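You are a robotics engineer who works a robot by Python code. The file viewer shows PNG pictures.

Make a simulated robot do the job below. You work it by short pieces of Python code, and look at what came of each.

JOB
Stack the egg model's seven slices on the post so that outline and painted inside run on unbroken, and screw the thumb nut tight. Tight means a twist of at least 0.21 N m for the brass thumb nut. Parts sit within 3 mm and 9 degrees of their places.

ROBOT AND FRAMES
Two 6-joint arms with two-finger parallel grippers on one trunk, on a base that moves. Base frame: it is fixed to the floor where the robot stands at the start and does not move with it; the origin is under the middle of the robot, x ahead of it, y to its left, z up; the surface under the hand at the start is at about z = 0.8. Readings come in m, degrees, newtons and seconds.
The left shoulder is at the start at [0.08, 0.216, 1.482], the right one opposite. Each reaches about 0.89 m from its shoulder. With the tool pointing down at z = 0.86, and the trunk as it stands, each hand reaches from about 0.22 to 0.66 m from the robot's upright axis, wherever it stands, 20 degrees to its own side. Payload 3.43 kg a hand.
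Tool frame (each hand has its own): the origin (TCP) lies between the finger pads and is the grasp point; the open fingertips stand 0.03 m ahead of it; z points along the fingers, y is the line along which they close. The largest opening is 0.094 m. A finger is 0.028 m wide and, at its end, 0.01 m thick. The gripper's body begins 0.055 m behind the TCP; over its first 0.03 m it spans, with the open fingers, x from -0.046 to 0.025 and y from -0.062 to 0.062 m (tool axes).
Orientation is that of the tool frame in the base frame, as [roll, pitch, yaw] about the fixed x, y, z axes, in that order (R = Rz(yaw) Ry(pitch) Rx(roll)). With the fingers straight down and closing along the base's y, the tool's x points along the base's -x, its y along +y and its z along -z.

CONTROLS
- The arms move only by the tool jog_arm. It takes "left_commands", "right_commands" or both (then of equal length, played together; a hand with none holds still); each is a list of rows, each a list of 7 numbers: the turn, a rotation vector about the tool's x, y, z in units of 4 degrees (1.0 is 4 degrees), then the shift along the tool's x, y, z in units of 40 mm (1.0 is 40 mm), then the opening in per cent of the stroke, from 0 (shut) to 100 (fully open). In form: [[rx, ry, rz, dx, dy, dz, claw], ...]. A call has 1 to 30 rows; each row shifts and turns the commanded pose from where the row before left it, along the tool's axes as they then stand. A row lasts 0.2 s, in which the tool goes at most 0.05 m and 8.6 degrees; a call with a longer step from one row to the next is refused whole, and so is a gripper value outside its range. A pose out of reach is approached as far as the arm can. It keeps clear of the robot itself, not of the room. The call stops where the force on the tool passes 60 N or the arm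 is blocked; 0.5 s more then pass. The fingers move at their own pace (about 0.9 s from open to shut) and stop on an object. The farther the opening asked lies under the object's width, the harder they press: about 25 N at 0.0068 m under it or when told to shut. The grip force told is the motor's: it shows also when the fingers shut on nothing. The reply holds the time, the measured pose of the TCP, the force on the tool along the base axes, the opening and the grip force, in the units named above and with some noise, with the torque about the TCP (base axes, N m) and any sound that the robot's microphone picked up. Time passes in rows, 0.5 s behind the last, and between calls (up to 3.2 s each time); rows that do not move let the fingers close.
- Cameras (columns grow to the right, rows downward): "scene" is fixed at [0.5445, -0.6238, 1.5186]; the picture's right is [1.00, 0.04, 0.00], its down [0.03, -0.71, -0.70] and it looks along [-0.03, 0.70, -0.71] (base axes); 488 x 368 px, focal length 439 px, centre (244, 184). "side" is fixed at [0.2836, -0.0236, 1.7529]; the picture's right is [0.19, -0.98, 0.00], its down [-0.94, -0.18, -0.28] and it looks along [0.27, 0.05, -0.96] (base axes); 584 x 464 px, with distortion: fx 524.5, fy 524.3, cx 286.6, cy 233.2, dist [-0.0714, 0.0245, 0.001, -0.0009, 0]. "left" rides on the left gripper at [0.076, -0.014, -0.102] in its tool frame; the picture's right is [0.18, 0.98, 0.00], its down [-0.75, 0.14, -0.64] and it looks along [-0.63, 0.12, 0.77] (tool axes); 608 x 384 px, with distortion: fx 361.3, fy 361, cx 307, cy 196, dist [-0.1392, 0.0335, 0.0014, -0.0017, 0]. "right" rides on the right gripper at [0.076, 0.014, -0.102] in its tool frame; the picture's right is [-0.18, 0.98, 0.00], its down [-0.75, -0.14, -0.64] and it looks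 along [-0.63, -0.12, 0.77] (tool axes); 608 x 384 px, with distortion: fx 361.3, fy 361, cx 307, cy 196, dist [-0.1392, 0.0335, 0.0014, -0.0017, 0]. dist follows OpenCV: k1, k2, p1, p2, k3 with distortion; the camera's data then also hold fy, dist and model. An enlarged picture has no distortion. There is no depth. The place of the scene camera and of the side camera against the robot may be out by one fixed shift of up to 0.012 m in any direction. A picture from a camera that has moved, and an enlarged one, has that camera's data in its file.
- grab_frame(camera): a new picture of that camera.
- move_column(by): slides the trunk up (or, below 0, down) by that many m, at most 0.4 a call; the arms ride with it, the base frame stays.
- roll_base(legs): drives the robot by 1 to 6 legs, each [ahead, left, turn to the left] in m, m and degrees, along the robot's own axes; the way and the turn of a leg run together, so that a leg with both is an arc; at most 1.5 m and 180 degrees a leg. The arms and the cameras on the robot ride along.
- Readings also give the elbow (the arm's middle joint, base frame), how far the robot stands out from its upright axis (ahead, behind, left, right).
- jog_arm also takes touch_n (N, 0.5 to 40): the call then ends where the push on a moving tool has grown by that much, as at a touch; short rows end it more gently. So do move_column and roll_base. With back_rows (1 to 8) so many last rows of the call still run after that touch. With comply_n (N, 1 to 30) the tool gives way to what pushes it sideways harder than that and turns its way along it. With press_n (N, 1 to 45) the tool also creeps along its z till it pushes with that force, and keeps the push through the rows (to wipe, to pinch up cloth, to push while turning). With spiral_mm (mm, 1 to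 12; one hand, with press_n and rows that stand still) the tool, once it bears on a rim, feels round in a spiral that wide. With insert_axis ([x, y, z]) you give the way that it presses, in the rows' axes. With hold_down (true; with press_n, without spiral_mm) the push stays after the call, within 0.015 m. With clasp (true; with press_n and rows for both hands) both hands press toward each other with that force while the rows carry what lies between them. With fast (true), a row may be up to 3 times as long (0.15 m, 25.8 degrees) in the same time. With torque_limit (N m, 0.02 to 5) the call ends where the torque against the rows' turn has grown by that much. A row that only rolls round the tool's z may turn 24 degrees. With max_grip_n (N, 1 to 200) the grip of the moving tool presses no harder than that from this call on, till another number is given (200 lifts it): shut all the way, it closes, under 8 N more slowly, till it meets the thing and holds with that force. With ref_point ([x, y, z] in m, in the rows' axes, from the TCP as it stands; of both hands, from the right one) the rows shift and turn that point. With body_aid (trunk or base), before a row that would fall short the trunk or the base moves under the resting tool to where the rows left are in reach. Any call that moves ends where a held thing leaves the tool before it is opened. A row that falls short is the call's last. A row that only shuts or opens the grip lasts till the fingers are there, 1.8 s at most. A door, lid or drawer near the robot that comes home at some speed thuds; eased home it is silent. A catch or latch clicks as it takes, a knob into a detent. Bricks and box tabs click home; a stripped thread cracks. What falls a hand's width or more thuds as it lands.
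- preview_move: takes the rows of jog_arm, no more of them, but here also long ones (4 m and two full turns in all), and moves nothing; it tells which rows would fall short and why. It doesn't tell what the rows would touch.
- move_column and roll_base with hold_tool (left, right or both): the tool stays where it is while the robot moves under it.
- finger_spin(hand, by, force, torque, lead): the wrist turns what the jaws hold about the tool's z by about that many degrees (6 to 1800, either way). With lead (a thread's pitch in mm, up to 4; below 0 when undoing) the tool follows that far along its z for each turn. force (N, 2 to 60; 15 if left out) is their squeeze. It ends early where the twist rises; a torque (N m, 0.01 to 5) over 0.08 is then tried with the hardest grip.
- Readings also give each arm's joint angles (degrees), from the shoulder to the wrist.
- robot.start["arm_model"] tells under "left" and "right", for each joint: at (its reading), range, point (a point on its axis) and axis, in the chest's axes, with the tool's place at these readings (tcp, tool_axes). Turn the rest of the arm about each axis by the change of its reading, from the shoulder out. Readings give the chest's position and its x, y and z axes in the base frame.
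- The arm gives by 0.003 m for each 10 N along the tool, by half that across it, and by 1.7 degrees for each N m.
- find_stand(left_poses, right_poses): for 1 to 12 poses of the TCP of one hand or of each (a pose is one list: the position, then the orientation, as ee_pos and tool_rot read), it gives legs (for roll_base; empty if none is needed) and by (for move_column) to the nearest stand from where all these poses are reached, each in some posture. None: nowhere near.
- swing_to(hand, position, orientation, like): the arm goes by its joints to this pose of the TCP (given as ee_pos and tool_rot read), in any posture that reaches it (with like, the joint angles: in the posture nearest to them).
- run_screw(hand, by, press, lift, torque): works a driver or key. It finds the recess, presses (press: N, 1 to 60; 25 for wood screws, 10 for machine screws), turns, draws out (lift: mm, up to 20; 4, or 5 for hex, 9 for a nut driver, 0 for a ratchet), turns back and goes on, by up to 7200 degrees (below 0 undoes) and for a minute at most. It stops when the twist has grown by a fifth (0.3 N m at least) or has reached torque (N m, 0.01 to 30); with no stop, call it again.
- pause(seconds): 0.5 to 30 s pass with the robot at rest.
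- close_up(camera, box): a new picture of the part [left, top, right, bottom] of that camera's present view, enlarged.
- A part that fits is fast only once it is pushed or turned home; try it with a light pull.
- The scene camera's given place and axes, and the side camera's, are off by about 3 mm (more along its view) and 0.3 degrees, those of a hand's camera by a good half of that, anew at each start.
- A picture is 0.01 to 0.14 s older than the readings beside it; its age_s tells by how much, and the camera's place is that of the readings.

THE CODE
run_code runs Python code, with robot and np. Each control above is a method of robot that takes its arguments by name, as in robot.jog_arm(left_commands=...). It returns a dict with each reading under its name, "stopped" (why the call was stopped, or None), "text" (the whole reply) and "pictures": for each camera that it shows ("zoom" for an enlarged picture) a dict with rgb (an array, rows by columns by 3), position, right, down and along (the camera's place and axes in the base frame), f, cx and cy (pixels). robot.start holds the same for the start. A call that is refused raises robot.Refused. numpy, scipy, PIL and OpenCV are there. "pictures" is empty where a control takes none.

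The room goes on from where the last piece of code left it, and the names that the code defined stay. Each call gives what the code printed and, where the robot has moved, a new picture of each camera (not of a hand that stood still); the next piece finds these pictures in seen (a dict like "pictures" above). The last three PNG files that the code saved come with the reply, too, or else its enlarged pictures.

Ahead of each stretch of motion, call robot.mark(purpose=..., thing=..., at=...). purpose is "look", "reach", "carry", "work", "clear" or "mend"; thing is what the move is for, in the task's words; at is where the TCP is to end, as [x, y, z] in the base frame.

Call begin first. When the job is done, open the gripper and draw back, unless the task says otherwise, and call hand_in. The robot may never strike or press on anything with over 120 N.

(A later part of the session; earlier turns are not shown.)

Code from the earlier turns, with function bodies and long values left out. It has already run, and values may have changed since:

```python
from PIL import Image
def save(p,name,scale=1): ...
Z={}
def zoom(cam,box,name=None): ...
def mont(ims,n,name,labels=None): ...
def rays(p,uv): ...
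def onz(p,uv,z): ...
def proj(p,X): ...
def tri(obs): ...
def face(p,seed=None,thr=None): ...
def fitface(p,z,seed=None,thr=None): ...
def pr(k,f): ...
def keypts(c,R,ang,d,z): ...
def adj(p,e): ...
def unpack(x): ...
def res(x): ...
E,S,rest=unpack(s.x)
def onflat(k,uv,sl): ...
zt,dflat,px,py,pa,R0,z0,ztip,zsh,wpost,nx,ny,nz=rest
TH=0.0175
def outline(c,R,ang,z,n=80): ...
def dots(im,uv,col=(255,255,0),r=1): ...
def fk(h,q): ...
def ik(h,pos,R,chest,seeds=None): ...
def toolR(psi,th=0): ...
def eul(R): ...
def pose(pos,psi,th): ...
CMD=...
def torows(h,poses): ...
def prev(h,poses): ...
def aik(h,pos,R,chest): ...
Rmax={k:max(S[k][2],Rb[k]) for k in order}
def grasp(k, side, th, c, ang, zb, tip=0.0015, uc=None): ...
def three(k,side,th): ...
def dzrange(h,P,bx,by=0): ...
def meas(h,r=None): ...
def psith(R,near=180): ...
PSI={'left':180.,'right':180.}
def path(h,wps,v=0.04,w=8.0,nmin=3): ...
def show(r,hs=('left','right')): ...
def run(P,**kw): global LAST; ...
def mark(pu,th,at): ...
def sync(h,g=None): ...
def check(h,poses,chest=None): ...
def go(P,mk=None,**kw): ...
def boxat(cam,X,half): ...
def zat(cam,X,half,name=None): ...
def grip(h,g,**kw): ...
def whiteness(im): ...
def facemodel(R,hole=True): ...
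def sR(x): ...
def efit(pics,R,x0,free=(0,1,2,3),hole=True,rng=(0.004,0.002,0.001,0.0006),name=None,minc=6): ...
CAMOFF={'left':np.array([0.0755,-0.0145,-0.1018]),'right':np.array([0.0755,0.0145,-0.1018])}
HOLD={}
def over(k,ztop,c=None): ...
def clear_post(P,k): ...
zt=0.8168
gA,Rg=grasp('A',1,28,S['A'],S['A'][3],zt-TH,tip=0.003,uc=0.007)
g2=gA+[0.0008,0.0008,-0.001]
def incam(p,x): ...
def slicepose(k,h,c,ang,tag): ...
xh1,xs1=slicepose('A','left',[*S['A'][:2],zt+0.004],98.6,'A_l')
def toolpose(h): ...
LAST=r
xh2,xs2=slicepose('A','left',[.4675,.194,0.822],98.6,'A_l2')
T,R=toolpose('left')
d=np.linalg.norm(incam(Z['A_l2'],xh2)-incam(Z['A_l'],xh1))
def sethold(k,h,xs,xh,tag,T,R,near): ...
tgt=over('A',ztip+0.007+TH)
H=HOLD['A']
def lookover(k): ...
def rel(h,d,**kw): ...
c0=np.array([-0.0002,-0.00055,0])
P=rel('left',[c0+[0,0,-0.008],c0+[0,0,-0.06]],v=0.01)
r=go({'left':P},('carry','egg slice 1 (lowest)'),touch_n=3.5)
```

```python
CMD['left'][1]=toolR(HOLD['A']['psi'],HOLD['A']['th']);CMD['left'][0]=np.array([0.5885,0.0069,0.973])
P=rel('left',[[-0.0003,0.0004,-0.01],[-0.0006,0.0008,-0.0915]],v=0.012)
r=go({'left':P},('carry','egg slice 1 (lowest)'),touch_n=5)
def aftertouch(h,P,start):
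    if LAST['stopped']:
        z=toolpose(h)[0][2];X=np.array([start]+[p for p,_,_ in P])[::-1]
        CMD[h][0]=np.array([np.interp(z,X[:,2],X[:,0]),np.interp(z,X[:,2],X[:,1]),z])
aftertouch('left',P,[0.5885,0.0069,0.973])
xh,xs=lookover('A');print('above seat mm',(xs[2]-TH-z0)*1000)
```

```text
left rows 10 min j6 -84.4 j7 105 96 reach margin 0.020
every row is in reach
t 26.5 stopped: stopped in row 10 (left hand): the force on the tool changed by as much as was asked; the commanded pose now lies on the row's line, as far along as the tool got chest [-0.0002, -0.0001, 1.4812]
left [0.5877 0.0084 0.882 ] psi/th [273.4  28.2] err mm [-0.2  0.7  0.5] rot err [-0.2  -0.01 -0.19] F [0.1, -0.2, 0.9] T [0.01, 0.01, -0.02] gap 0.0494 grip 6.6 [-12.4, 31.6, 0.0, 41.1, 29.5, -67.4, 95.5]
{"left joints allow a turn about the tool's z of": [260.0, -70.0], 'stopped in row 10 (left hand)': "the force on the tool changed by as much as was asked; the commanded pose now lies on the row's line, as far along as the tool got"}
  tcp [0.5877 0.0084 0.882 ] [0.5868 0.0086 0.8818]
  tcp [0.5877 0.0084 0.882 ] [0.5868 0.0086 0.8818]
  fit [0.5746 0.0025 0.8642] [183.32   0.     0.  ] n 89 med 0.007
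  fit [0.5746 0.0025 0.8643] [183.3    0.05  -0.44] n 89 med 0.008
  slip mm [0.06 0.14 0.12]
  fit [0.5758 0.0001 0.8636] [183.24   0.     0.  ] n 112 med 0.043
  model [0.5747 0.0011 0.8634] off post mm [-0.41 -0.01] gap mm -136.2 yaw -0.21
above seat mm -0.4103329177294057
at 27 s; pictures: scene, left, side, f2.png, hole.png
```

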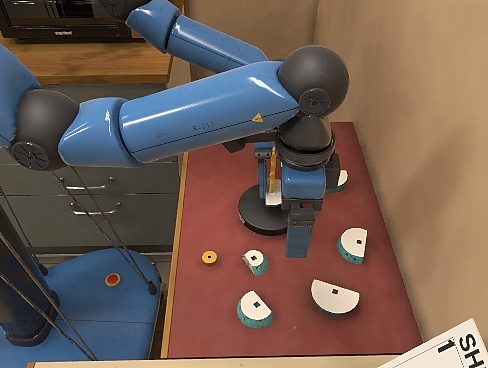

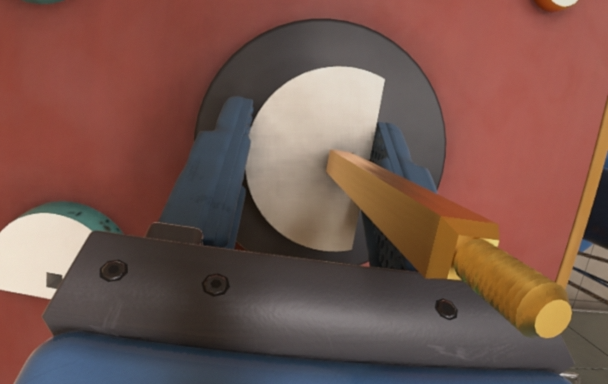

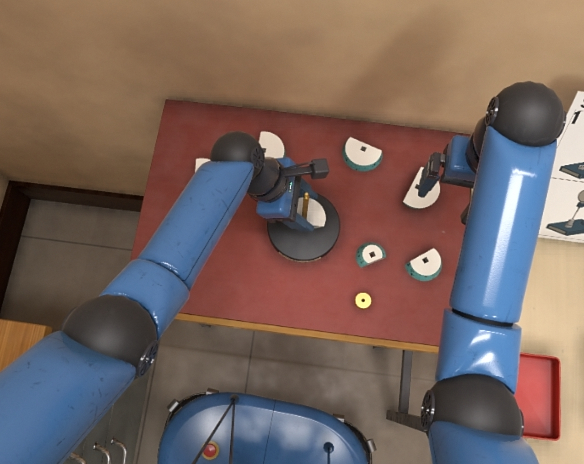

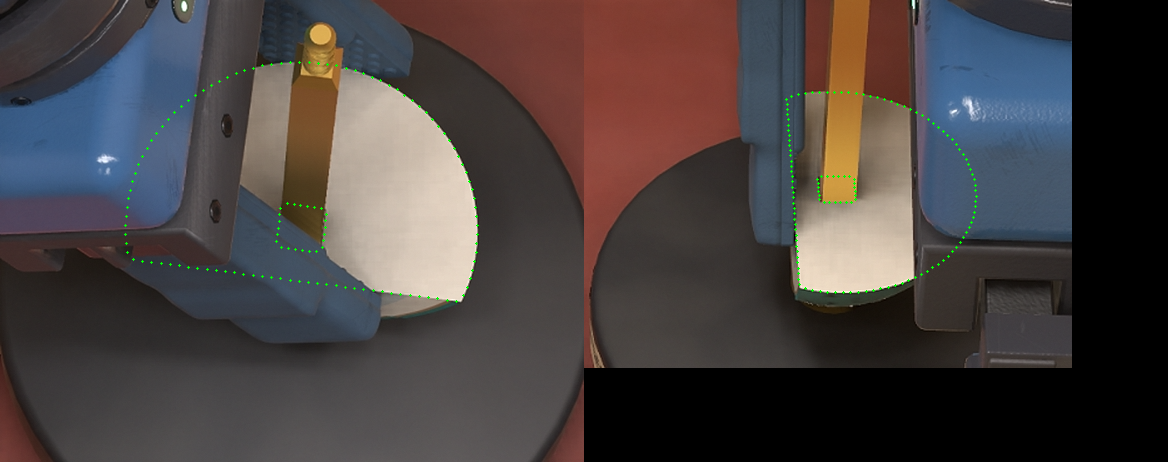

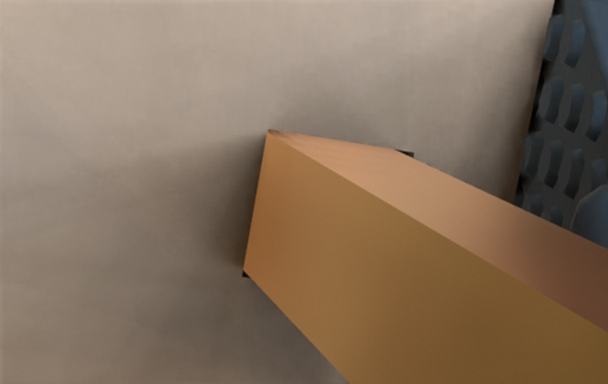

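```python
TH=0.0172
gB,_=grasp('B',1,25,S['B'],S['B'][3],zt-TH,tip=0.0025,uc=0.010)
p,R,_=CMD['left'];psi,th=psith(R,PSI['left'])
CMD['left'][2]=74
P=[(p,R,66),(p,R,74),(p,R,74)]+path('left',[(p-0.05*R[:,2],psi,th,74),([0.565,0.125,0.935],255,27,78),(gB+[-0.15,0,0.06],189.4,25,82)],v=0.03,w=8)
for q,Q,g in P:
    print(np.round((Q.T@(np.array([px,py,ztip])-q))*1000),end=' ')
r=go({'left':P},('clear','egg slice 1 (lowest)'))
pr_=robot.start['pictures']['right'];pc=adj(robot.start['pictures']['scene'],E['scene'])
print('box corner',tri([(pr_,[155,87]),(pc,[472,319])]))
d=rays(pc,[[30,362],[400,355]]);n=np.cross(*d)
for uv in([195,0],[277,208]):
    e=rays(pr_,uv)[0];print('bench edge',pr_['position']+e*((pc['position']-pr_['position'])@n)/(e@n))
a=adj(zat('side',[px,py,0.8636],0.05),E['side']);b=adj(zat('scene',[px,py,0.8636],0.05),E['scene'])
xs=efit([a,b],S['A'][2],[px,py,0.8636,pa],name='f2')
```

```text
[ 53.  12. -85.] [ 53.  12. -85.] [ 53.  12. -85.] [ 51.  12. -74.] [ 49.  12. -50.] [ 64.  11. -27.] [ 88.   1. -10.] [111. -18.   4.] [127. -46.  12.] [131. -77.  12.] [ 128. -108.    7.] [ 119. -137.   -2.] [ 103. -164.  -15.] [  82. -185.  -31.] [  56. -200.  -51.] [  27. -208.  -73.] [   3. -209.  -91.] [  -9. -208. -100.] left rows 18 min j6 -105.1 j7 96 10 reach margin 0.021
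every row is in reach
t 31.2 stopped: None chest [0.0003, -0.0002, 1.4812]
left [0.4948 0.1964 0.896 ] psi/th [189.6  25.2] err mm [ 1.9 -0.4  0.8] rot err [0.06 0.21 0.16] F [1.1, -0.2, -0.7] T [0.0, -0.03, -0.02] gap 0.0758 grip 0.1 [-0.4, 26.2, 0.0, 53.9, 4.3, -104.8, 10.1]
{"left joints allow a turn about the tool's z of": [180.0, -160.0]}
box corner (array([ 0.70123417, -0.33968338,  0.98503038]), [0.11695335093606524, 0.11695335093606536])
bench edge [ 0.56802224 -0.31858297  0.79873467]
bench edge [ 0.8318107  -0.30303166  0.80021163]
  fit [0.5757 0.0001 0.8637] [183.55   0.     0.  ] n 198 med 0.098
at 31 s; pictures: scene, left, side, f2.png
```

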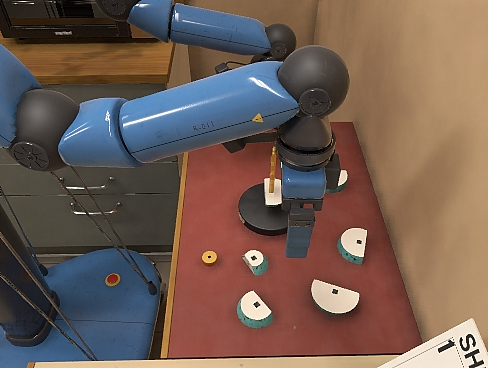

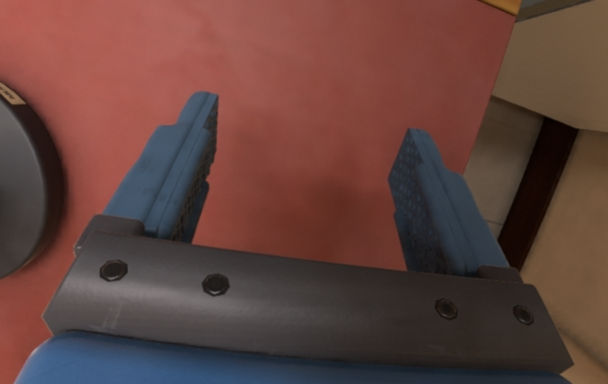

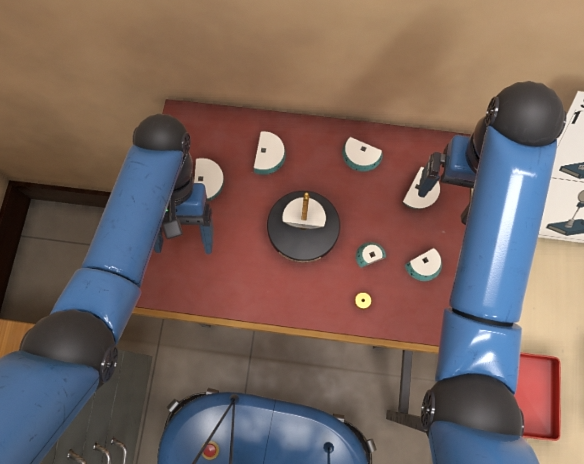

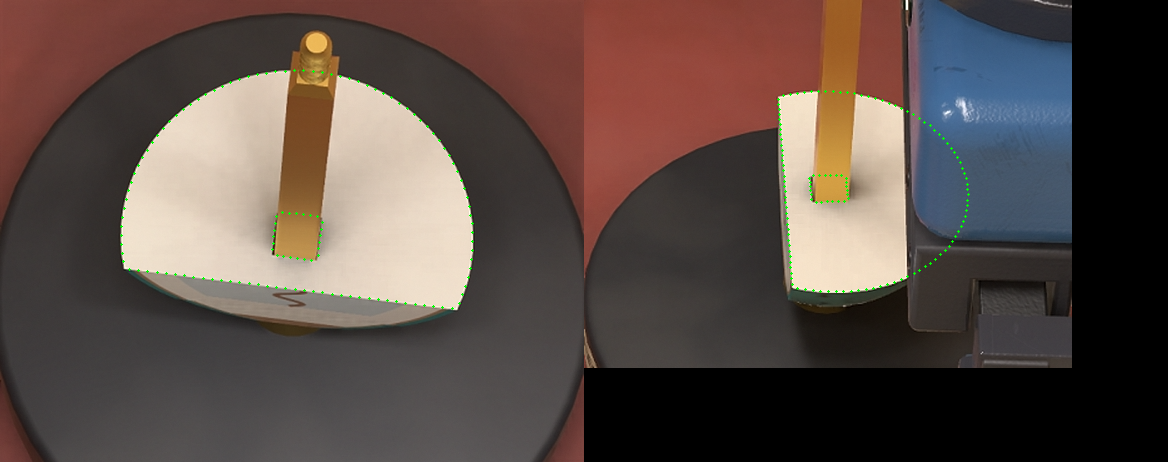

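```python
gE,Rg=grasp('E',-1,26,S['E'],S['E'][3],zt-TH,tip=0.002,uc=0.008);print(gE,Rg.T@(np.r_[S['E'][:2],zt]-gE))
P=path('right',[(gE+[0,0,0.05],341.9,26,82)],v=0.03,w=8.4)
r=go({'right':P},('reach','egg slice 2'))
assert r['stopped'] is None
mark('reach','egg slice 2',P[-1][0])
r=robot.roll_base(legs=[[0.15,0,0]],hold_tool='right');LAST=r;show(r);print(r['chest axes'],r['robot x, y, heading'])
```

```text
[ 0.68033646 -0.212873    0.83470102] [-0.00065694 -0.01521821  0.0195963 ]
right rows 22 min j6 -110.1 j7 -4 -153 reach margin 0.023
every row is in reach
t 36.0 stopped: None chest [0.0001, -0.0002, 1.4812]
right [ 0.6794 -0.2137  0.8839] psi/th [342.  26.] err mm [-0.9 -0.8 -0.8] rot err [-0.   0.   0.1] F [0.3, -0.7, 0.1] T [-0.02, 0.02, -0.04] gap 0.0781 grip 0.1 [-3.4, 31.3, 0.0, 42.9, -12.1, -50.4, -152.9]
{"right joints allow a turn about the tool's z of": [320.0, -20.0]}
t 39.4 stopped: None chest [0.1496, -0.0003, 1.4819]
left [0.6434 0.1983 0.8949] psi/th [189.7  25.2] err mm [150.5   1.5  -0.3] rot err [0.06 0.21 0.26] F [-0.6, 0.1, 0.0] T [0.02, -0.04, 0.0] gap 0.0758 grip 0.1 [-0.4, 26.2, 0.0, 53.8, 4.3, -104.8, 10.2]
right [ 0.6794 -0.2136  0.8844] psi/th [342.  26.] err mm [-0.9 -0.7 -0.3] rot err [-0.   0.   0.1] F [-0.6, -0.4, 0.2] T [0.0, -0.03, 0.02] gap 0.0781 grip 0.1 [-4.8, 2.1, 0.0, 85.3, -11.0, -63.7, -154.3]
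[[1.0, 0.0, -0.0003], [0.0, 1.0, 0.0], [0.0003, 0.0, 1.0]] [0.1504, -0.002, -0.2]
at 39 s; pictures: scene, right, left, side
```

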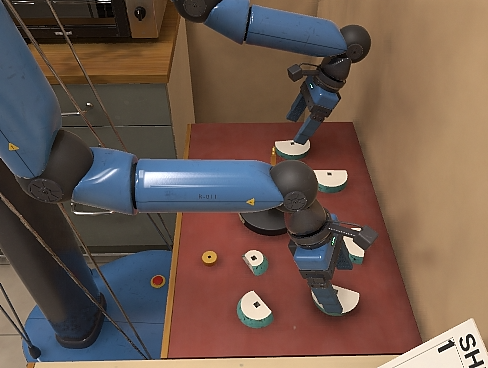

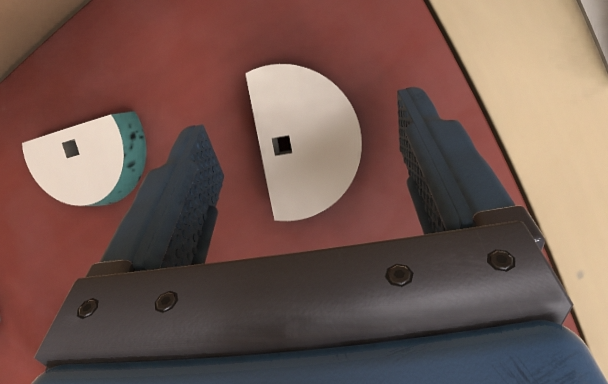

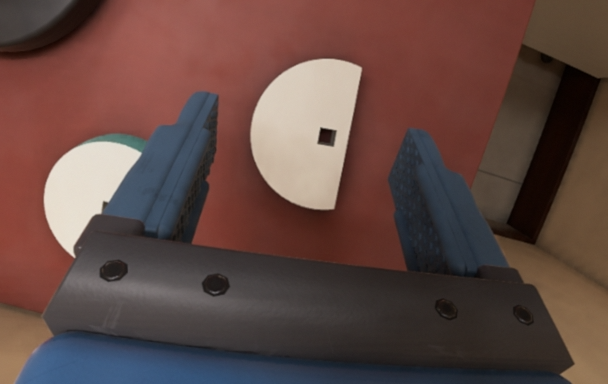

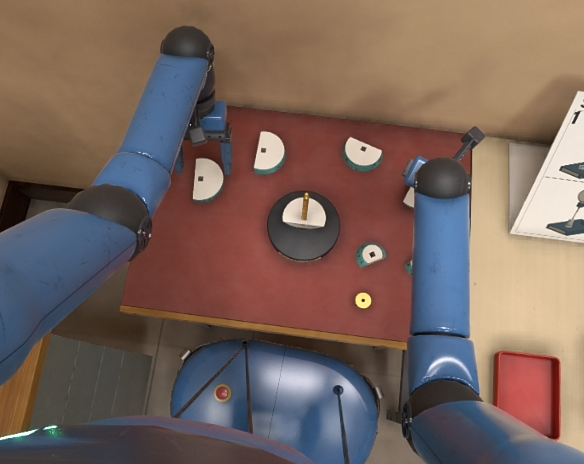

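```python
CMD['left'][0]=CMD['left'][0]+[0.1496,-0.0002,0.0005]
def handsee(k,h,tag):
    T,R=toolpose(h);p=zat(h,[*S[k][:2],zt],Rmax[k]+0.008);p=dict(p);p['position']=T+R@CAMOFF[h];Z[tag]=p
    x=efit([p],S[k][2],[*S[k][:2],zt,S[k][3]]);print('  vs plan mm',np.round((x[:3]-[*S[k][:2],zt])*1000,1));return x
x=handsee('E','right','R1_E');handsee('B','left','L1_B')
assert np.linalg.norm(x[:2]-S['E'][:2])<0.004
def pick(k,h,g,psi,th,op,name,N=7):
    r=go({h:path(h,[(g,psi,th,op)],v=0.02)},('reach',name))
    assert r['stopped'] is None and abs(r[h+'_contact_force'][2])<3
    r=grip(h,0,max_grip_n=N)
    xh,xs=slicepose(k,h,[*S[k][:2],zt],S[k][3],k+'_g');T,R=toolpose(h)
    return xh,xs,T,R
xh,xs,T,R=pick('E','right',gE+[0.0005,0.0006,0.0005],341.9,26,72,'egg slice 2')
```

```text
tcp [ 0.6794 -0.2136  0.8844] [ 0.6789 -0.2134  0.8855]
  fit [ 0.6909 -0.199   0.8175] [72.16  0.    0.  ] n 130 med 0.006
  vs plan mm [-1.8  1.8  0.7]
  tcp [0.6434 0.1983 0.8949] [0.6428 0.1975 0.8961]
  fit [0.6317 0.2119 0.8174] [99.21  0.    0.  ] n 130 med 0.002
  vs plan mm [1.3 1.5 0.6]
right rows 5 min j6 -62.3 j7 -154 -152 reach margin 0.093
every row is in reach
t 40.6 stopped: None chest [0.1494, -0.0003, 1.4819]
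right [ 0.6797 -0.2123  0.8354] psi/th [342.   25.7] err mm [-1.1 -0.   0.2] rot err [0.01 0.31 0.06] F [0.1, 0.7, -0.3] T [0.0, 0.03, 0.0] gap 0.0687 grip 0.0 [-4.9, 4.4, 0.0, 73.5, -12.3, -54.5, -152.0]
{"right joints allow a turn about the tool's z of": [320.0, -20.0]}
t 42.2 stopped: None chest [0.1498, 0.0002, 1.4811]
right [ 0.6802 -0.2123  0.8357] psi/th [342.   25.7] err mm [-0.6 -0.   0.5] rot err [0.01 0.31 0.06] F [0.0, 0.3, 0.3] T [0.02, 0.01, 0.0] gap 0.0538 grip 6.7 [-4.9, 4.5, 0.0, 73.4, -12.2, -54.5, -152.1]
{'left_mean force': [-0.15, -0.17, -0.03], 'right_mean force': [0.05, 0.11, 0.06], "right joints allow a turn about the tool's z of": [320.0, -20.0]}
  fit [ 0.6922 -0.1983  0.8171] [72.2  0.   0. ] n 118 med 0.005
  fit [ 0.6923 -0.1982  0.817 ] [72.19 -1.27  0.36] n 118 med 0.057
  in cam mm [-15.69 -14.31 145.9 ]
  fit [ 0.6922 -0.2013  0.8174] [71.86  0.    0.  ] n 94 med 0.060
  fit [ 0.6922 -0.2012  0.8172] [71.76  0.06 -0.27] n 95 med 0.057
  tcp [ 0.6802 -0.2123  0.8357] [ 0.6812 -0.2121  0.8358]
at 42 s; pictures: scene, right, side, E_g.png
```

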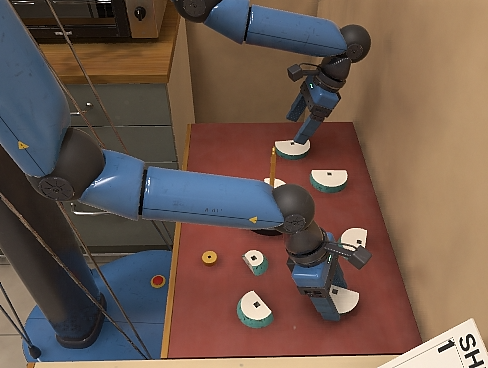

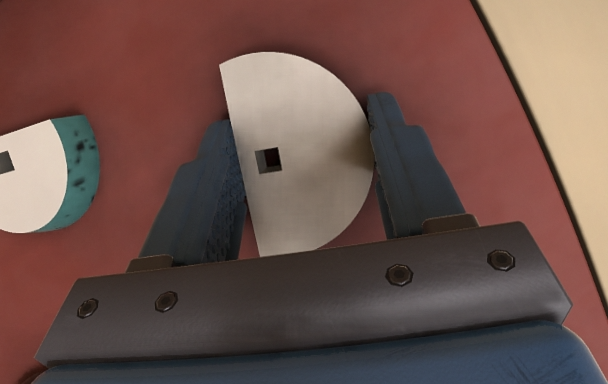

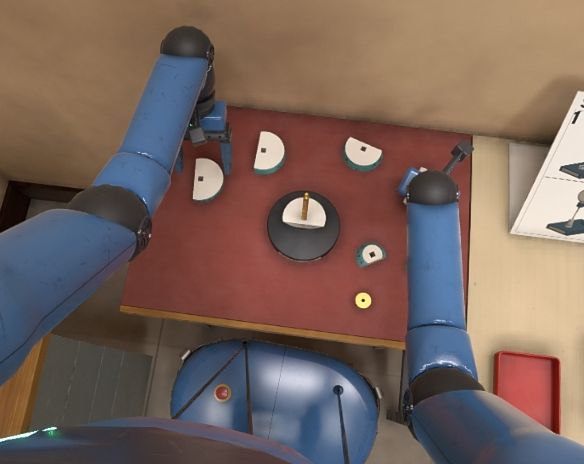

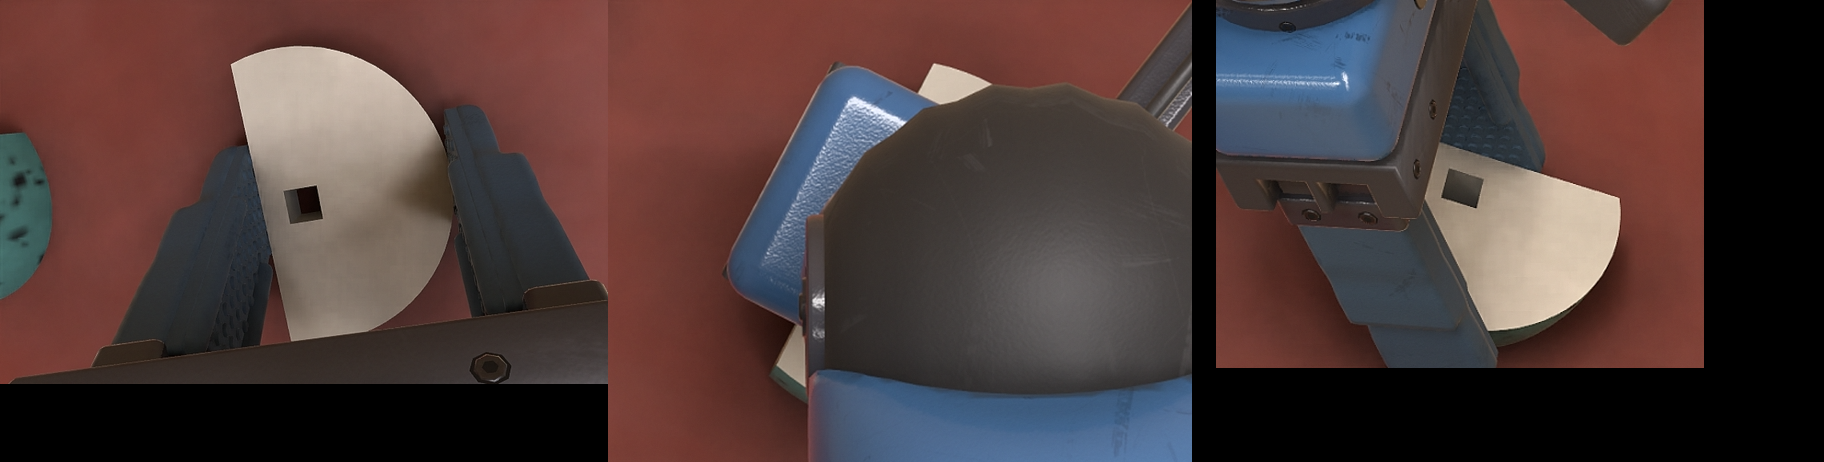

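```python
sethold('E','right',xs,xh,'E_g',T,R,93);H=HOLD['E']
def slip(k):
    H=HOLD[k];h=H['h'];T,R=toolpose(h);c=T+R@H['o'];ph=zat(h,c,S[k][2]+0.008,None)
    c2=ph['position']+np.c_[ph['right'],ph['down'],ph['along']]@incam(H['ref'],H['xh']);ang=pa+psith(R,PSI[h])[0]-H['psi']
    x=efit([ph],S[k][2],[*c2,ang]);x=efit([ph],S[k][2],x,free=range(6),rng=(.0015,.0008,.0006));print('  slip mm',np.round((x[:3]-c2)*1000,2))
    return np.linalg.norm(x[:3]-c2)
r=go({'right':path('right',[([0.675,-0.211,0.852],310,25.8,0)],v=0.01,w=8)},('carry','egg slice 2'))
assert r['stopped'] is None and slip('E')<0.0005
tgt=over('E',ztip+0.006+TH)
P=path('right',[([0.63,-0.19,0.90],185,25.8,0),([0.62,-0.135,0.975],130,25.8,0),([0.598,-0.065,tgt[2]+0.012],103,25.8,0),(tgt,H['psi'],H['th'],0)],v=0.03,w=8.4)
clear_post(P,'E')
r=go({'right':P},('carry','egg slice 2'))
assert r['stopped'] is None
xh,xs=lookover('E')
```

```text
hold [ -1.2 -14.   19.8] 93.54474716012794 25.700000000000003
right rows 6 min j6 -68.5 j7 -148 -113 reach margin 0.089
every row is in reach
t 43.8 stopped: None chest [0.1502, 0.0002, 1.4811]
right [ 0.6742 -0.2116  0.8526] psi/th [310.   25.8] err mm [-0.8 -0.6  0.6] rot err [ 0.06 -0.07  0.04] F [-0.3, 0.6, -0.7] T [0.02, 0.01, -0.03] gap 0.0538 grip 6.1 [-10.5, 7.9, 0.0, 72.3, -24.0, -68.5, -113.0]
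{"right joints allow a turn about the tool's z of": [280.0, -60.0]}
  tcp [ 0.6742 -0.2116  0.8526] [ 0.6741 -0.212   0.8524]
  fit [ 0.6896 -0.206   0.8344] [400.36   0.     0.  ] n 115 med 0.006
  fit [ 0.6897 -0.2059  0.8343] [400.29  -0.85   0.7 ] n 115 med 0.041
  slip mm [-0.05  0.05  0.03]
(237,-166) (237,-165) (237,-164) (237,-163) (237,-161) (236,-159) (235,-156) (234,-153) (232,-150) (230,-146) (227,-142) (225,-137) (222,-133) (218,-128) (214,-123) (210,-118) (205,-111) (197,-102) (188,-92) (177,-79) (165,-66) (151,-52) (136,-37) (116,-16) (93,4) (65,18) (35,16) (11,11) (0,6) 
right rows 29 min j6 -115.4 j7 -109 112 reach margin 0.045
every row is in reach
Traceback (most recent call last):
  File "code27", line 13, in <module>
    r=go({'right':P},('carry','egg slice 2'))
  File "code13", line 14, in go
    assert all([check(h,v) for h,v in P.items()]),'not run'
           ~~~^^^^^^^^^^^^^^^^^^^^^^^^^^^^^^^^^^^
AssertionError: not run
at 44 s; pictures: scene, right, side, 189_zoom.png
```

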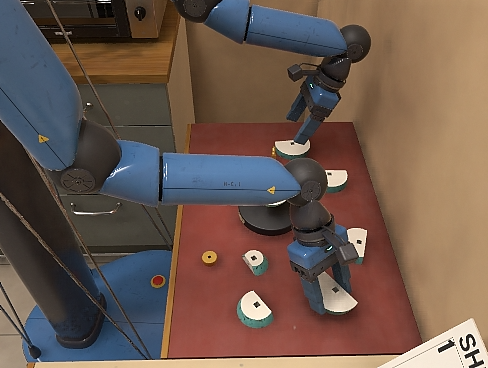

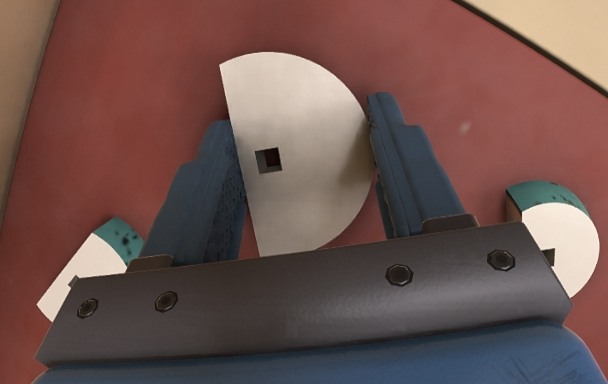

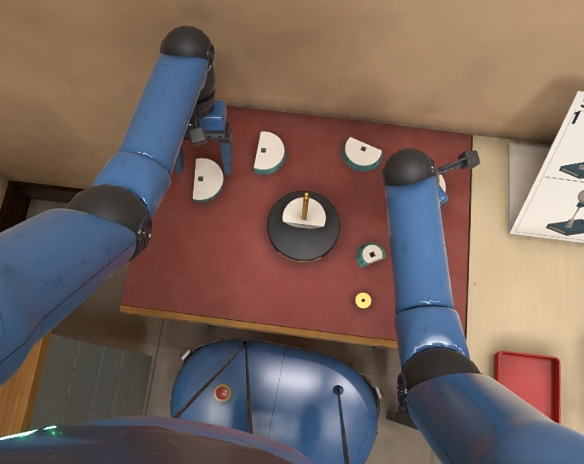

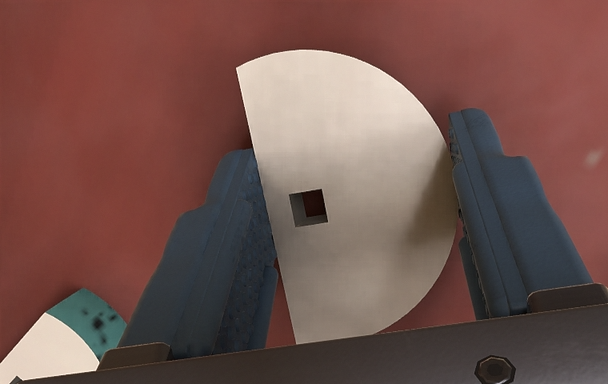

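```python
P=path('right',[([0.635,-0.185,0.90],185,25.8,0),([0.635,-0.12,0.972],125,25.8,0),([0.62,-0.058,tgt[2]+0.011],98,25.8,0),(tgt,H['psi'],H['th'],0)],v=0.03,w=8.4)
clear_post(P,'E')
r=go({'right':P},('carry','egg slice 2'))
assert r['stopped'] is None
xh,xs=lookover('E')
```

```text
(237,-166) (237,-165) (237,-164) (236,-163) (236,-161) (235,-159) (233,-156) (232,-153) (230,-150) (228,-146) (225,-142) (222,-138) (219,-133) (215,-129) (212,-124) (207,-119) (202,-113) (195,-106) (186,-98) (176,-88) (164,-78) (151,-66) (138,-54) (123,-39) (107,-20) (88,2) (63,17) (34,15) (11,10) (0,6) 
right rows 30 min j6 -112.1 j7 -109 112 reach margin 0.045
every row is in reach
t 50.3 stopped: None chest [0.1503, 0.0003, 1.4811]
right [ 0.59   -0.0056  1.0246] psi/th [93.3 25.7] err mm [-0.7  1.   0.8] rot err [-0.01  0.09 -0.2 ] F [0.6, -1.2, -0.9] T [0.02, -0.02, 0.03] gap 0.0538 grip 6.9 [-18.2, 6.2, 0.0, 105.6, 25.6, -103.5, 112.9]
{"right joints allow a turn about the tool's z of": [60.0, -280.0]}
  tcp [ 0.59   -0.0056  1.0246] [ 0.5895 -0.0065  1.0238]
  fit [ 0.5733 -0.0014  1.0056] [183.6   0.    0. ] n 100 med 0.060
  fit [ 0.5732 -0.0014  1.0054] [183.7    0.25  -1.64] n 101 med 0.059
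  slip mm [ 0.02 -0.19 -0.38]
  fit [ 0.5747 -0.0008  1.0065] [183.49   0.     0.  ] n 120 med 0.083
  model [0.5753 0.0006 1.0059] off post mm [-1.51 -0.84] gap mm 7.1 yaw 0.05
at 50 s; pictures: scene, right, side, f2.png, hole.png
```

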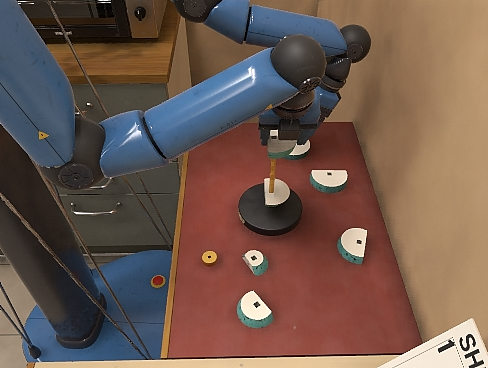

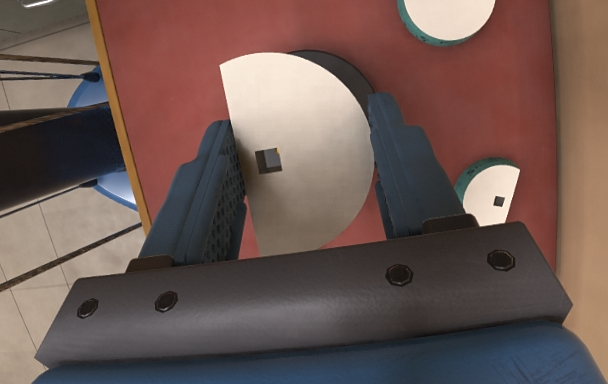

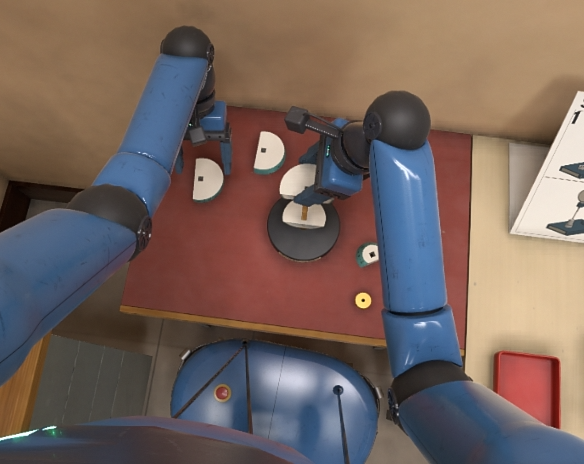

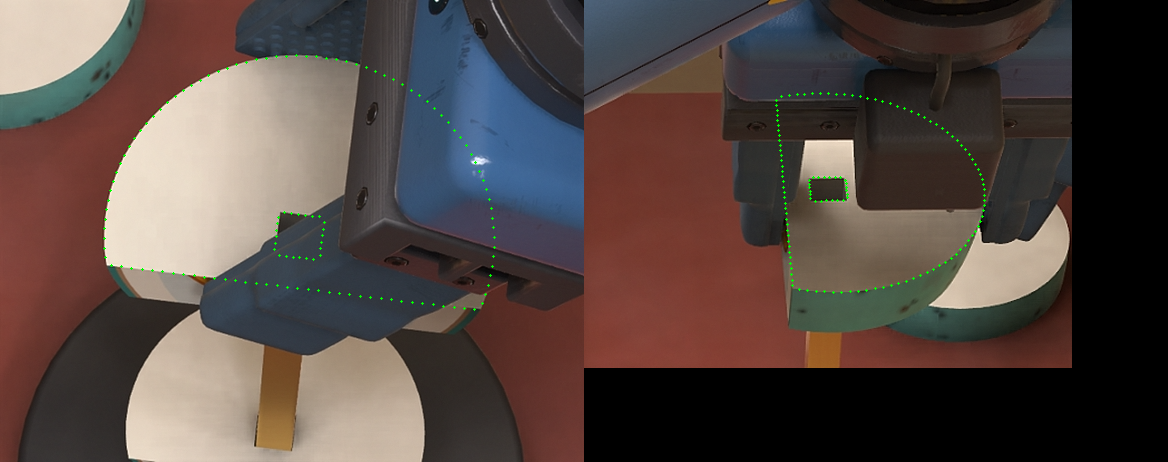

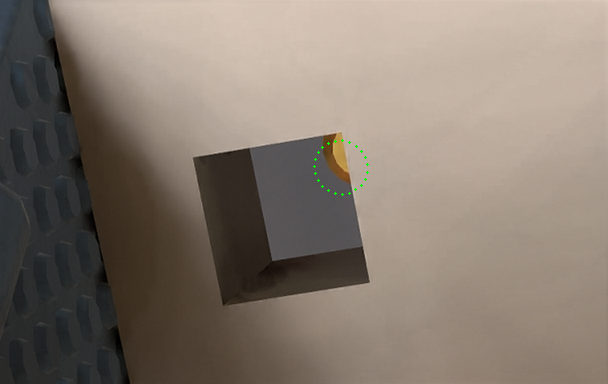

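```python
TOP=0.8637
def lower(k,c,xs,name,c2=(0,0),tn=5,extra=0.0002):
    h=HOLD[k]['h'];dz=xs[2]-(TOP+TH)+extra;st=CMD[h][0].copy()
    P=rel(h,[[c[0],c[1],-min(0.007,dz/2)],[c[0]+c2[0],c[1]+c2[1],-dz]],v=0.012)
    r=go({h:P},('carry',name),touch_n=tn);aftertouch(h,P,st)
    xh,xs=lookover(k);print('above seat mm',round((xs[2]-TH-TOP)*1000,2));return xh,xs
xh,xs=lower('E',(0.00145,0.001),xs,'egg slice 2')
```

```text
right rows 13 min j6 -102.7 j7 112 103 reach margin 0.128
every row is in reach
t 53.3 stopped: stopped in row 7 (right hand): the force on the tool changed by as much as was asked; the commanded pose now lies on the row's line, as far along as the tool got chest [0.1489, 0.0006, 1.4808]
right [ 0.5914 -0.0055  0.9709] psi/th [93.4 25.8] err mm [-0.7  0.1 72.9] rot err [ 0.09  0.1  -0.1 ] F [-1.0, 2.3, -0.4] T [0.05, 0.0, 0.0] gap 0.0538 grip 6.9 [-18.1, 5.1, 0.0, 97.2, 25.2, -94.9, 108.6]
{"right joints allow a turn about the tool's z of": [60.0, -280.0], 'stopped in row 7 (right hand)': "the force on the tool changed by as much as was asked; the commanded pose now lies on the row's line, as far along as the tool got"}
  tcp [ 0.5914 -0.0055  0.9709] [ 0.5909 -0.0055  0.9705]
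  tcp [ 0.5914 -0.0055  0.9709] [ 0.5909 -0.0055  0.9705]
  fit [ 0.5748 -0.0005  0.9541] [183.64   0.     0.  ] n 83 med 0.007
  fit [ 0.5748 -0.0006  0.954 ] [183.42   0.96  -0.38] n 85 med 0.012
  slip mm [ 0.1  -0.25 -0.09]
  fit [ 0.5768 -0.      0.9524] [183.2   0.    0. ] n 96 med 0.058
  model [0.5767 0.0012 0.9524] off post mm [ 0.52 -0.12] gap mm -47.0 yaw -0.25
above seat mm 71.49
at 53 s; pictures: scene, right, side, f2.png, hole.png
```

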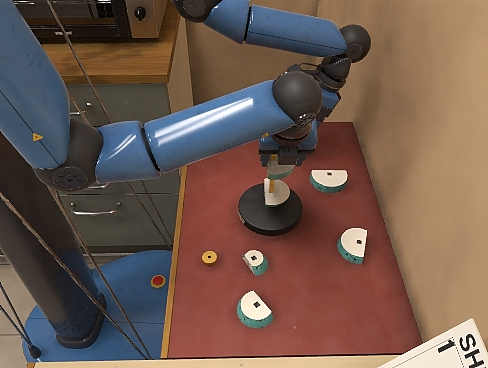

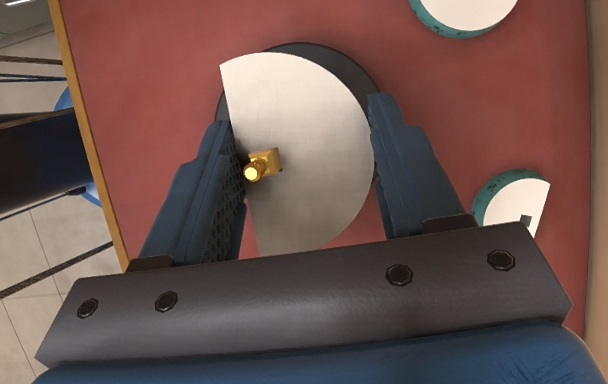

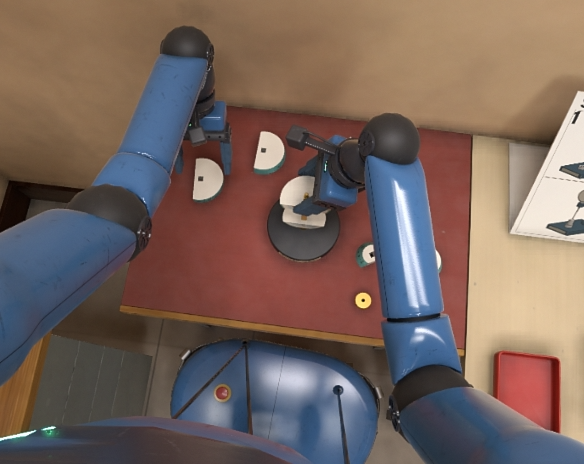

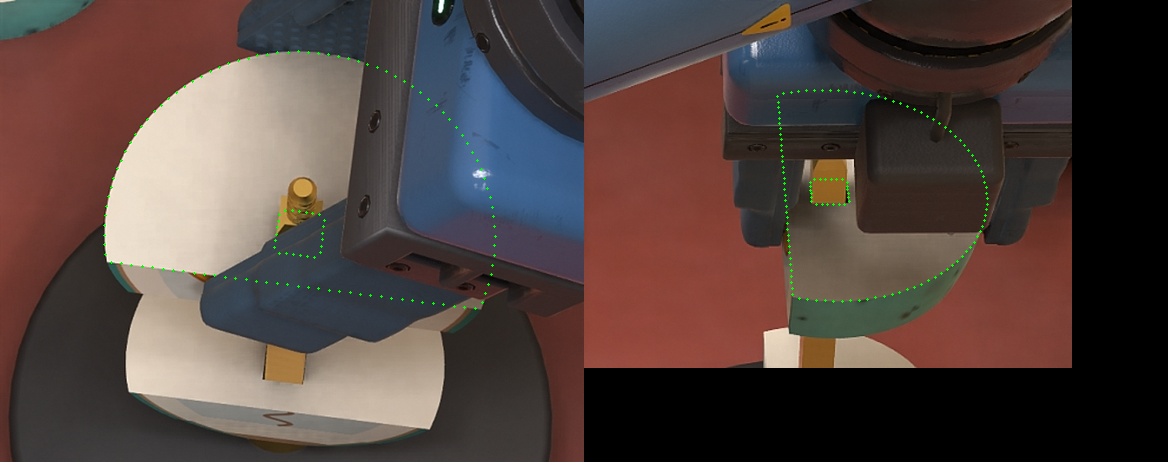

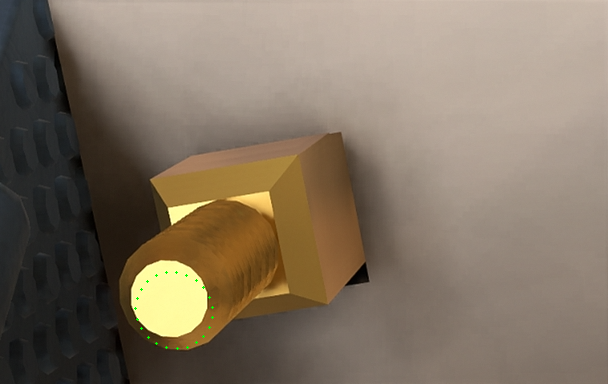

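```python
xh,xs=lower('E',(-0.0005,0.0007),xs,'egg slice 2',c2=(-0.0002,0.0003),tn=6)
```

```text
right rows 8 min j6 -94.2 j7 108 103 reach margin 0.129
every row is in reach
t 56.6 stopped: None chest [0.1489, 0.0004, 1.4808]
right [ 0.591  -0.006   0.9005] psi/th [93.4 25.9] err mm [-0.4 -1.4  1.5] rot err [ 0.19  0.1  -0.1 ] F [0.1, 1.9, -0.1] T [0.05, -0.02, -0.03] gap 0.0538 grip 6.1 [-18.2, 5.2, 0.0, 84.3, 25.2, -83.3, 103.2]
{"right joints allow a turn about the tool's z of": [60.0, -270.0]}
  tcp [ 0.591  -0.006   0.9005] [ 0.5904 -0.0052  0.8992]
  fit [ 0.5741 -0.0008  0.8818] [183.61   0.     0.  ] n 89 med 0.009
  fit [ 0.5741 -0.0008  0.8818] [183.56   0.19  -0.35] n 89 med 0.017
  slip mm [ 0.07 -0.14 -0.04]
  fit [ 0.5765 -0.0002  0.8821] [183.43   0.     0.  ] n 96 med 0.043
  model [0.5762 0.0011 0.8816] off post mm [ 0.31 -0.24] gap mm -117.3 yaw -0.02
above seat mm 1.17
at 57 s; pictures: scene, right, side, f2.png, hole.png
```

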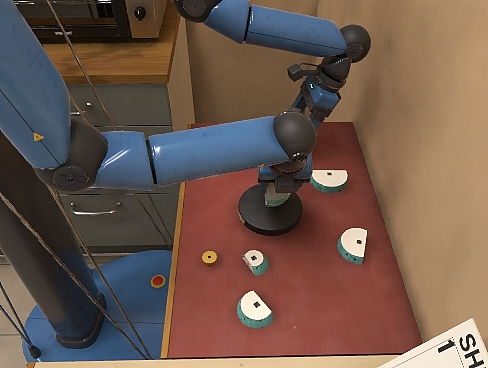

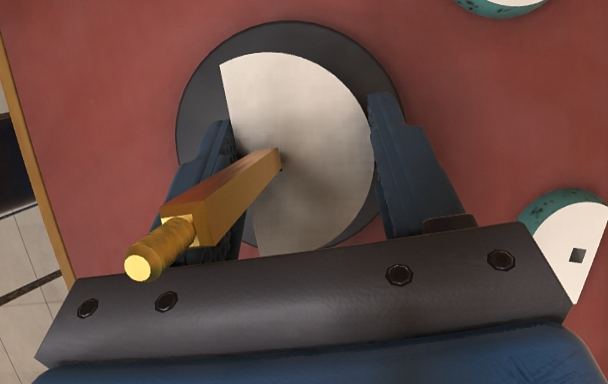

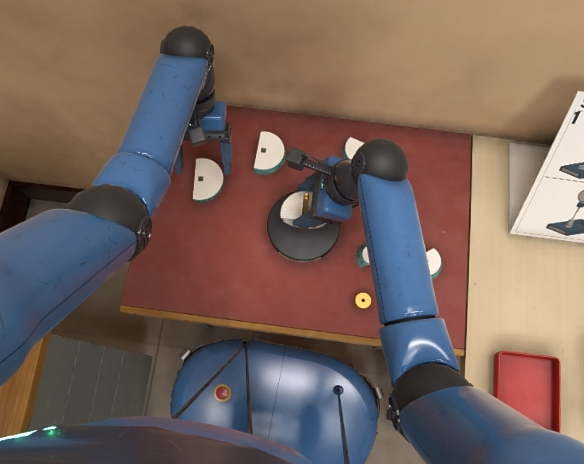

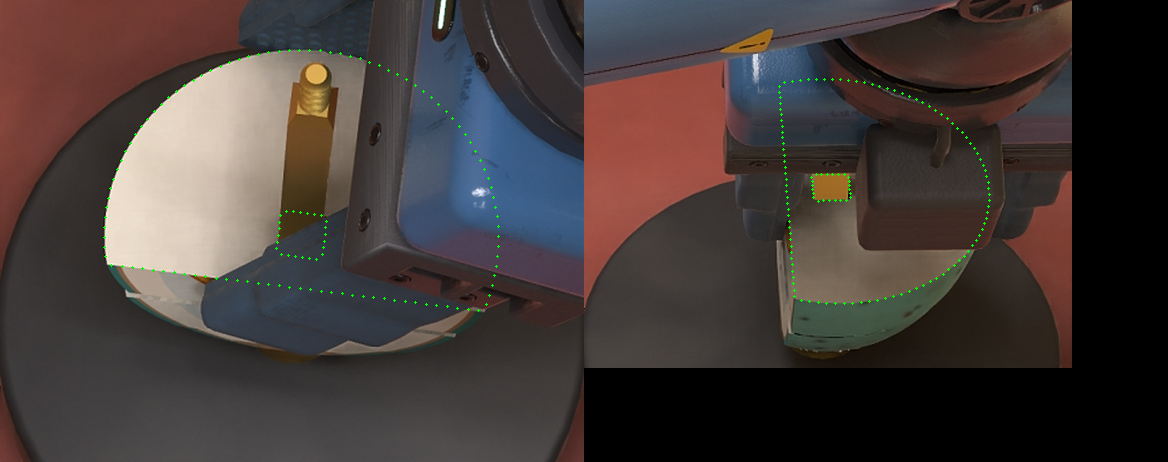

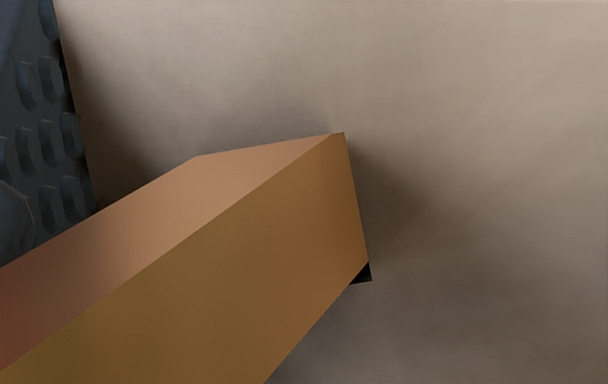

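```python
def release(h,op,wps,name,d0=(0,0,0),back=0.045,v=0.03):
    p,R,_=CMD[h];psi,th=psith(R,PSI[h]);p0=p.copy();q=p+np.array(d0)
    CMD[h][0]=q;CMD[h][2]=op
    P=([(q,R,0)] if np.any(d0) else [])+[(q,R,op)]*3+path(h,[(q-back*R[:,2],psi,th,op)]+wps,v=v,w=8.3)
    CMD[h][0]=p0;CMD[h][2]=0
    for a,Q,g in P[:14]: print(np.round((Q.T@(np.array([px,py,ztip])-a))*1000),end=' ')
    return go({h:P},('clear',name))
def stacktop(k):
    c=[px,py,TOP+TH];a=adj(zat('side',c,0.055),E['side']);b=adj(zat('scene',c,0.055),E['scene'])
    return efit([a,b],S[k][2],[*c,pa],name='top')
r=release('right',78,[([0.635,-0.12,0.95],88,14,78),([0.68,-0.20,0.93],78,0,78)],'egg slice 2',d0=(0,0.0003,-0.0012))
x=stacktop('E');TOP=x[2]
gB,Rg=grasp('B',1,24,S['B'],S['B'][3],zt-TH,tip=0.002,uc=0.0105);print(gB,Rg.T@(np.r_[S['B'][:2],zt]-gB))
print(aik('left',gB,Rg,LAST['chest position']))
```

```text
[ 41. -15. -74.] [ 41. -15. -74.] [ 41. -15. -74.] [ 41. -15. -74.] [ 39. -15. -62.] [ 38. -15. -39.] [ 55. -19. -18.] [ 77. -30.  -7.] [100. -46.  -3.] [123. -63.  -3.] [144. -84. -10.] [ 161. -109.  -26.] [ 171. -131.  -43.] [ 174. -143.  -52.] right rows 14 min j6 -98.3 j7 103 104 reach margin 0.115
every row is in reach
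t 60.3 stopped: None chest [0.1489, -0.001, 1.4807]
right [ 0.6807 -0.2017  0.9299] psi/th [77.9 -0.1] err mm [ 0.7 -1.7 -0.1] rot err [-0.06  0.22 -0.1 ] F [0.0, 0.6, -0.6] T [0.03, -0.03, 0.02] gap 0.0731 grip 0.0 [-1.9, 15.6, 0.0, 79.9, -0.2, -95.7, 104.0]
{"right joints allow a turn about the tool's z of": [60.0, -270.0]}
  fit [ 0.5766 -0.0003  0.8815] [183.19   0.     0.  ] n 158 med 0.081
[0.64334539 0.19685519 0.83470068] [0.00231137 0.01548568 0.02062382]
(array([ -0.47179429,  33.51813253,   0.        ,  29.43212865,   4.01480505, -86.64103984,   8.81861416]), np.float64(0.007439092056708008))
at 60 s; pictures: scene, right, side, top.png
```

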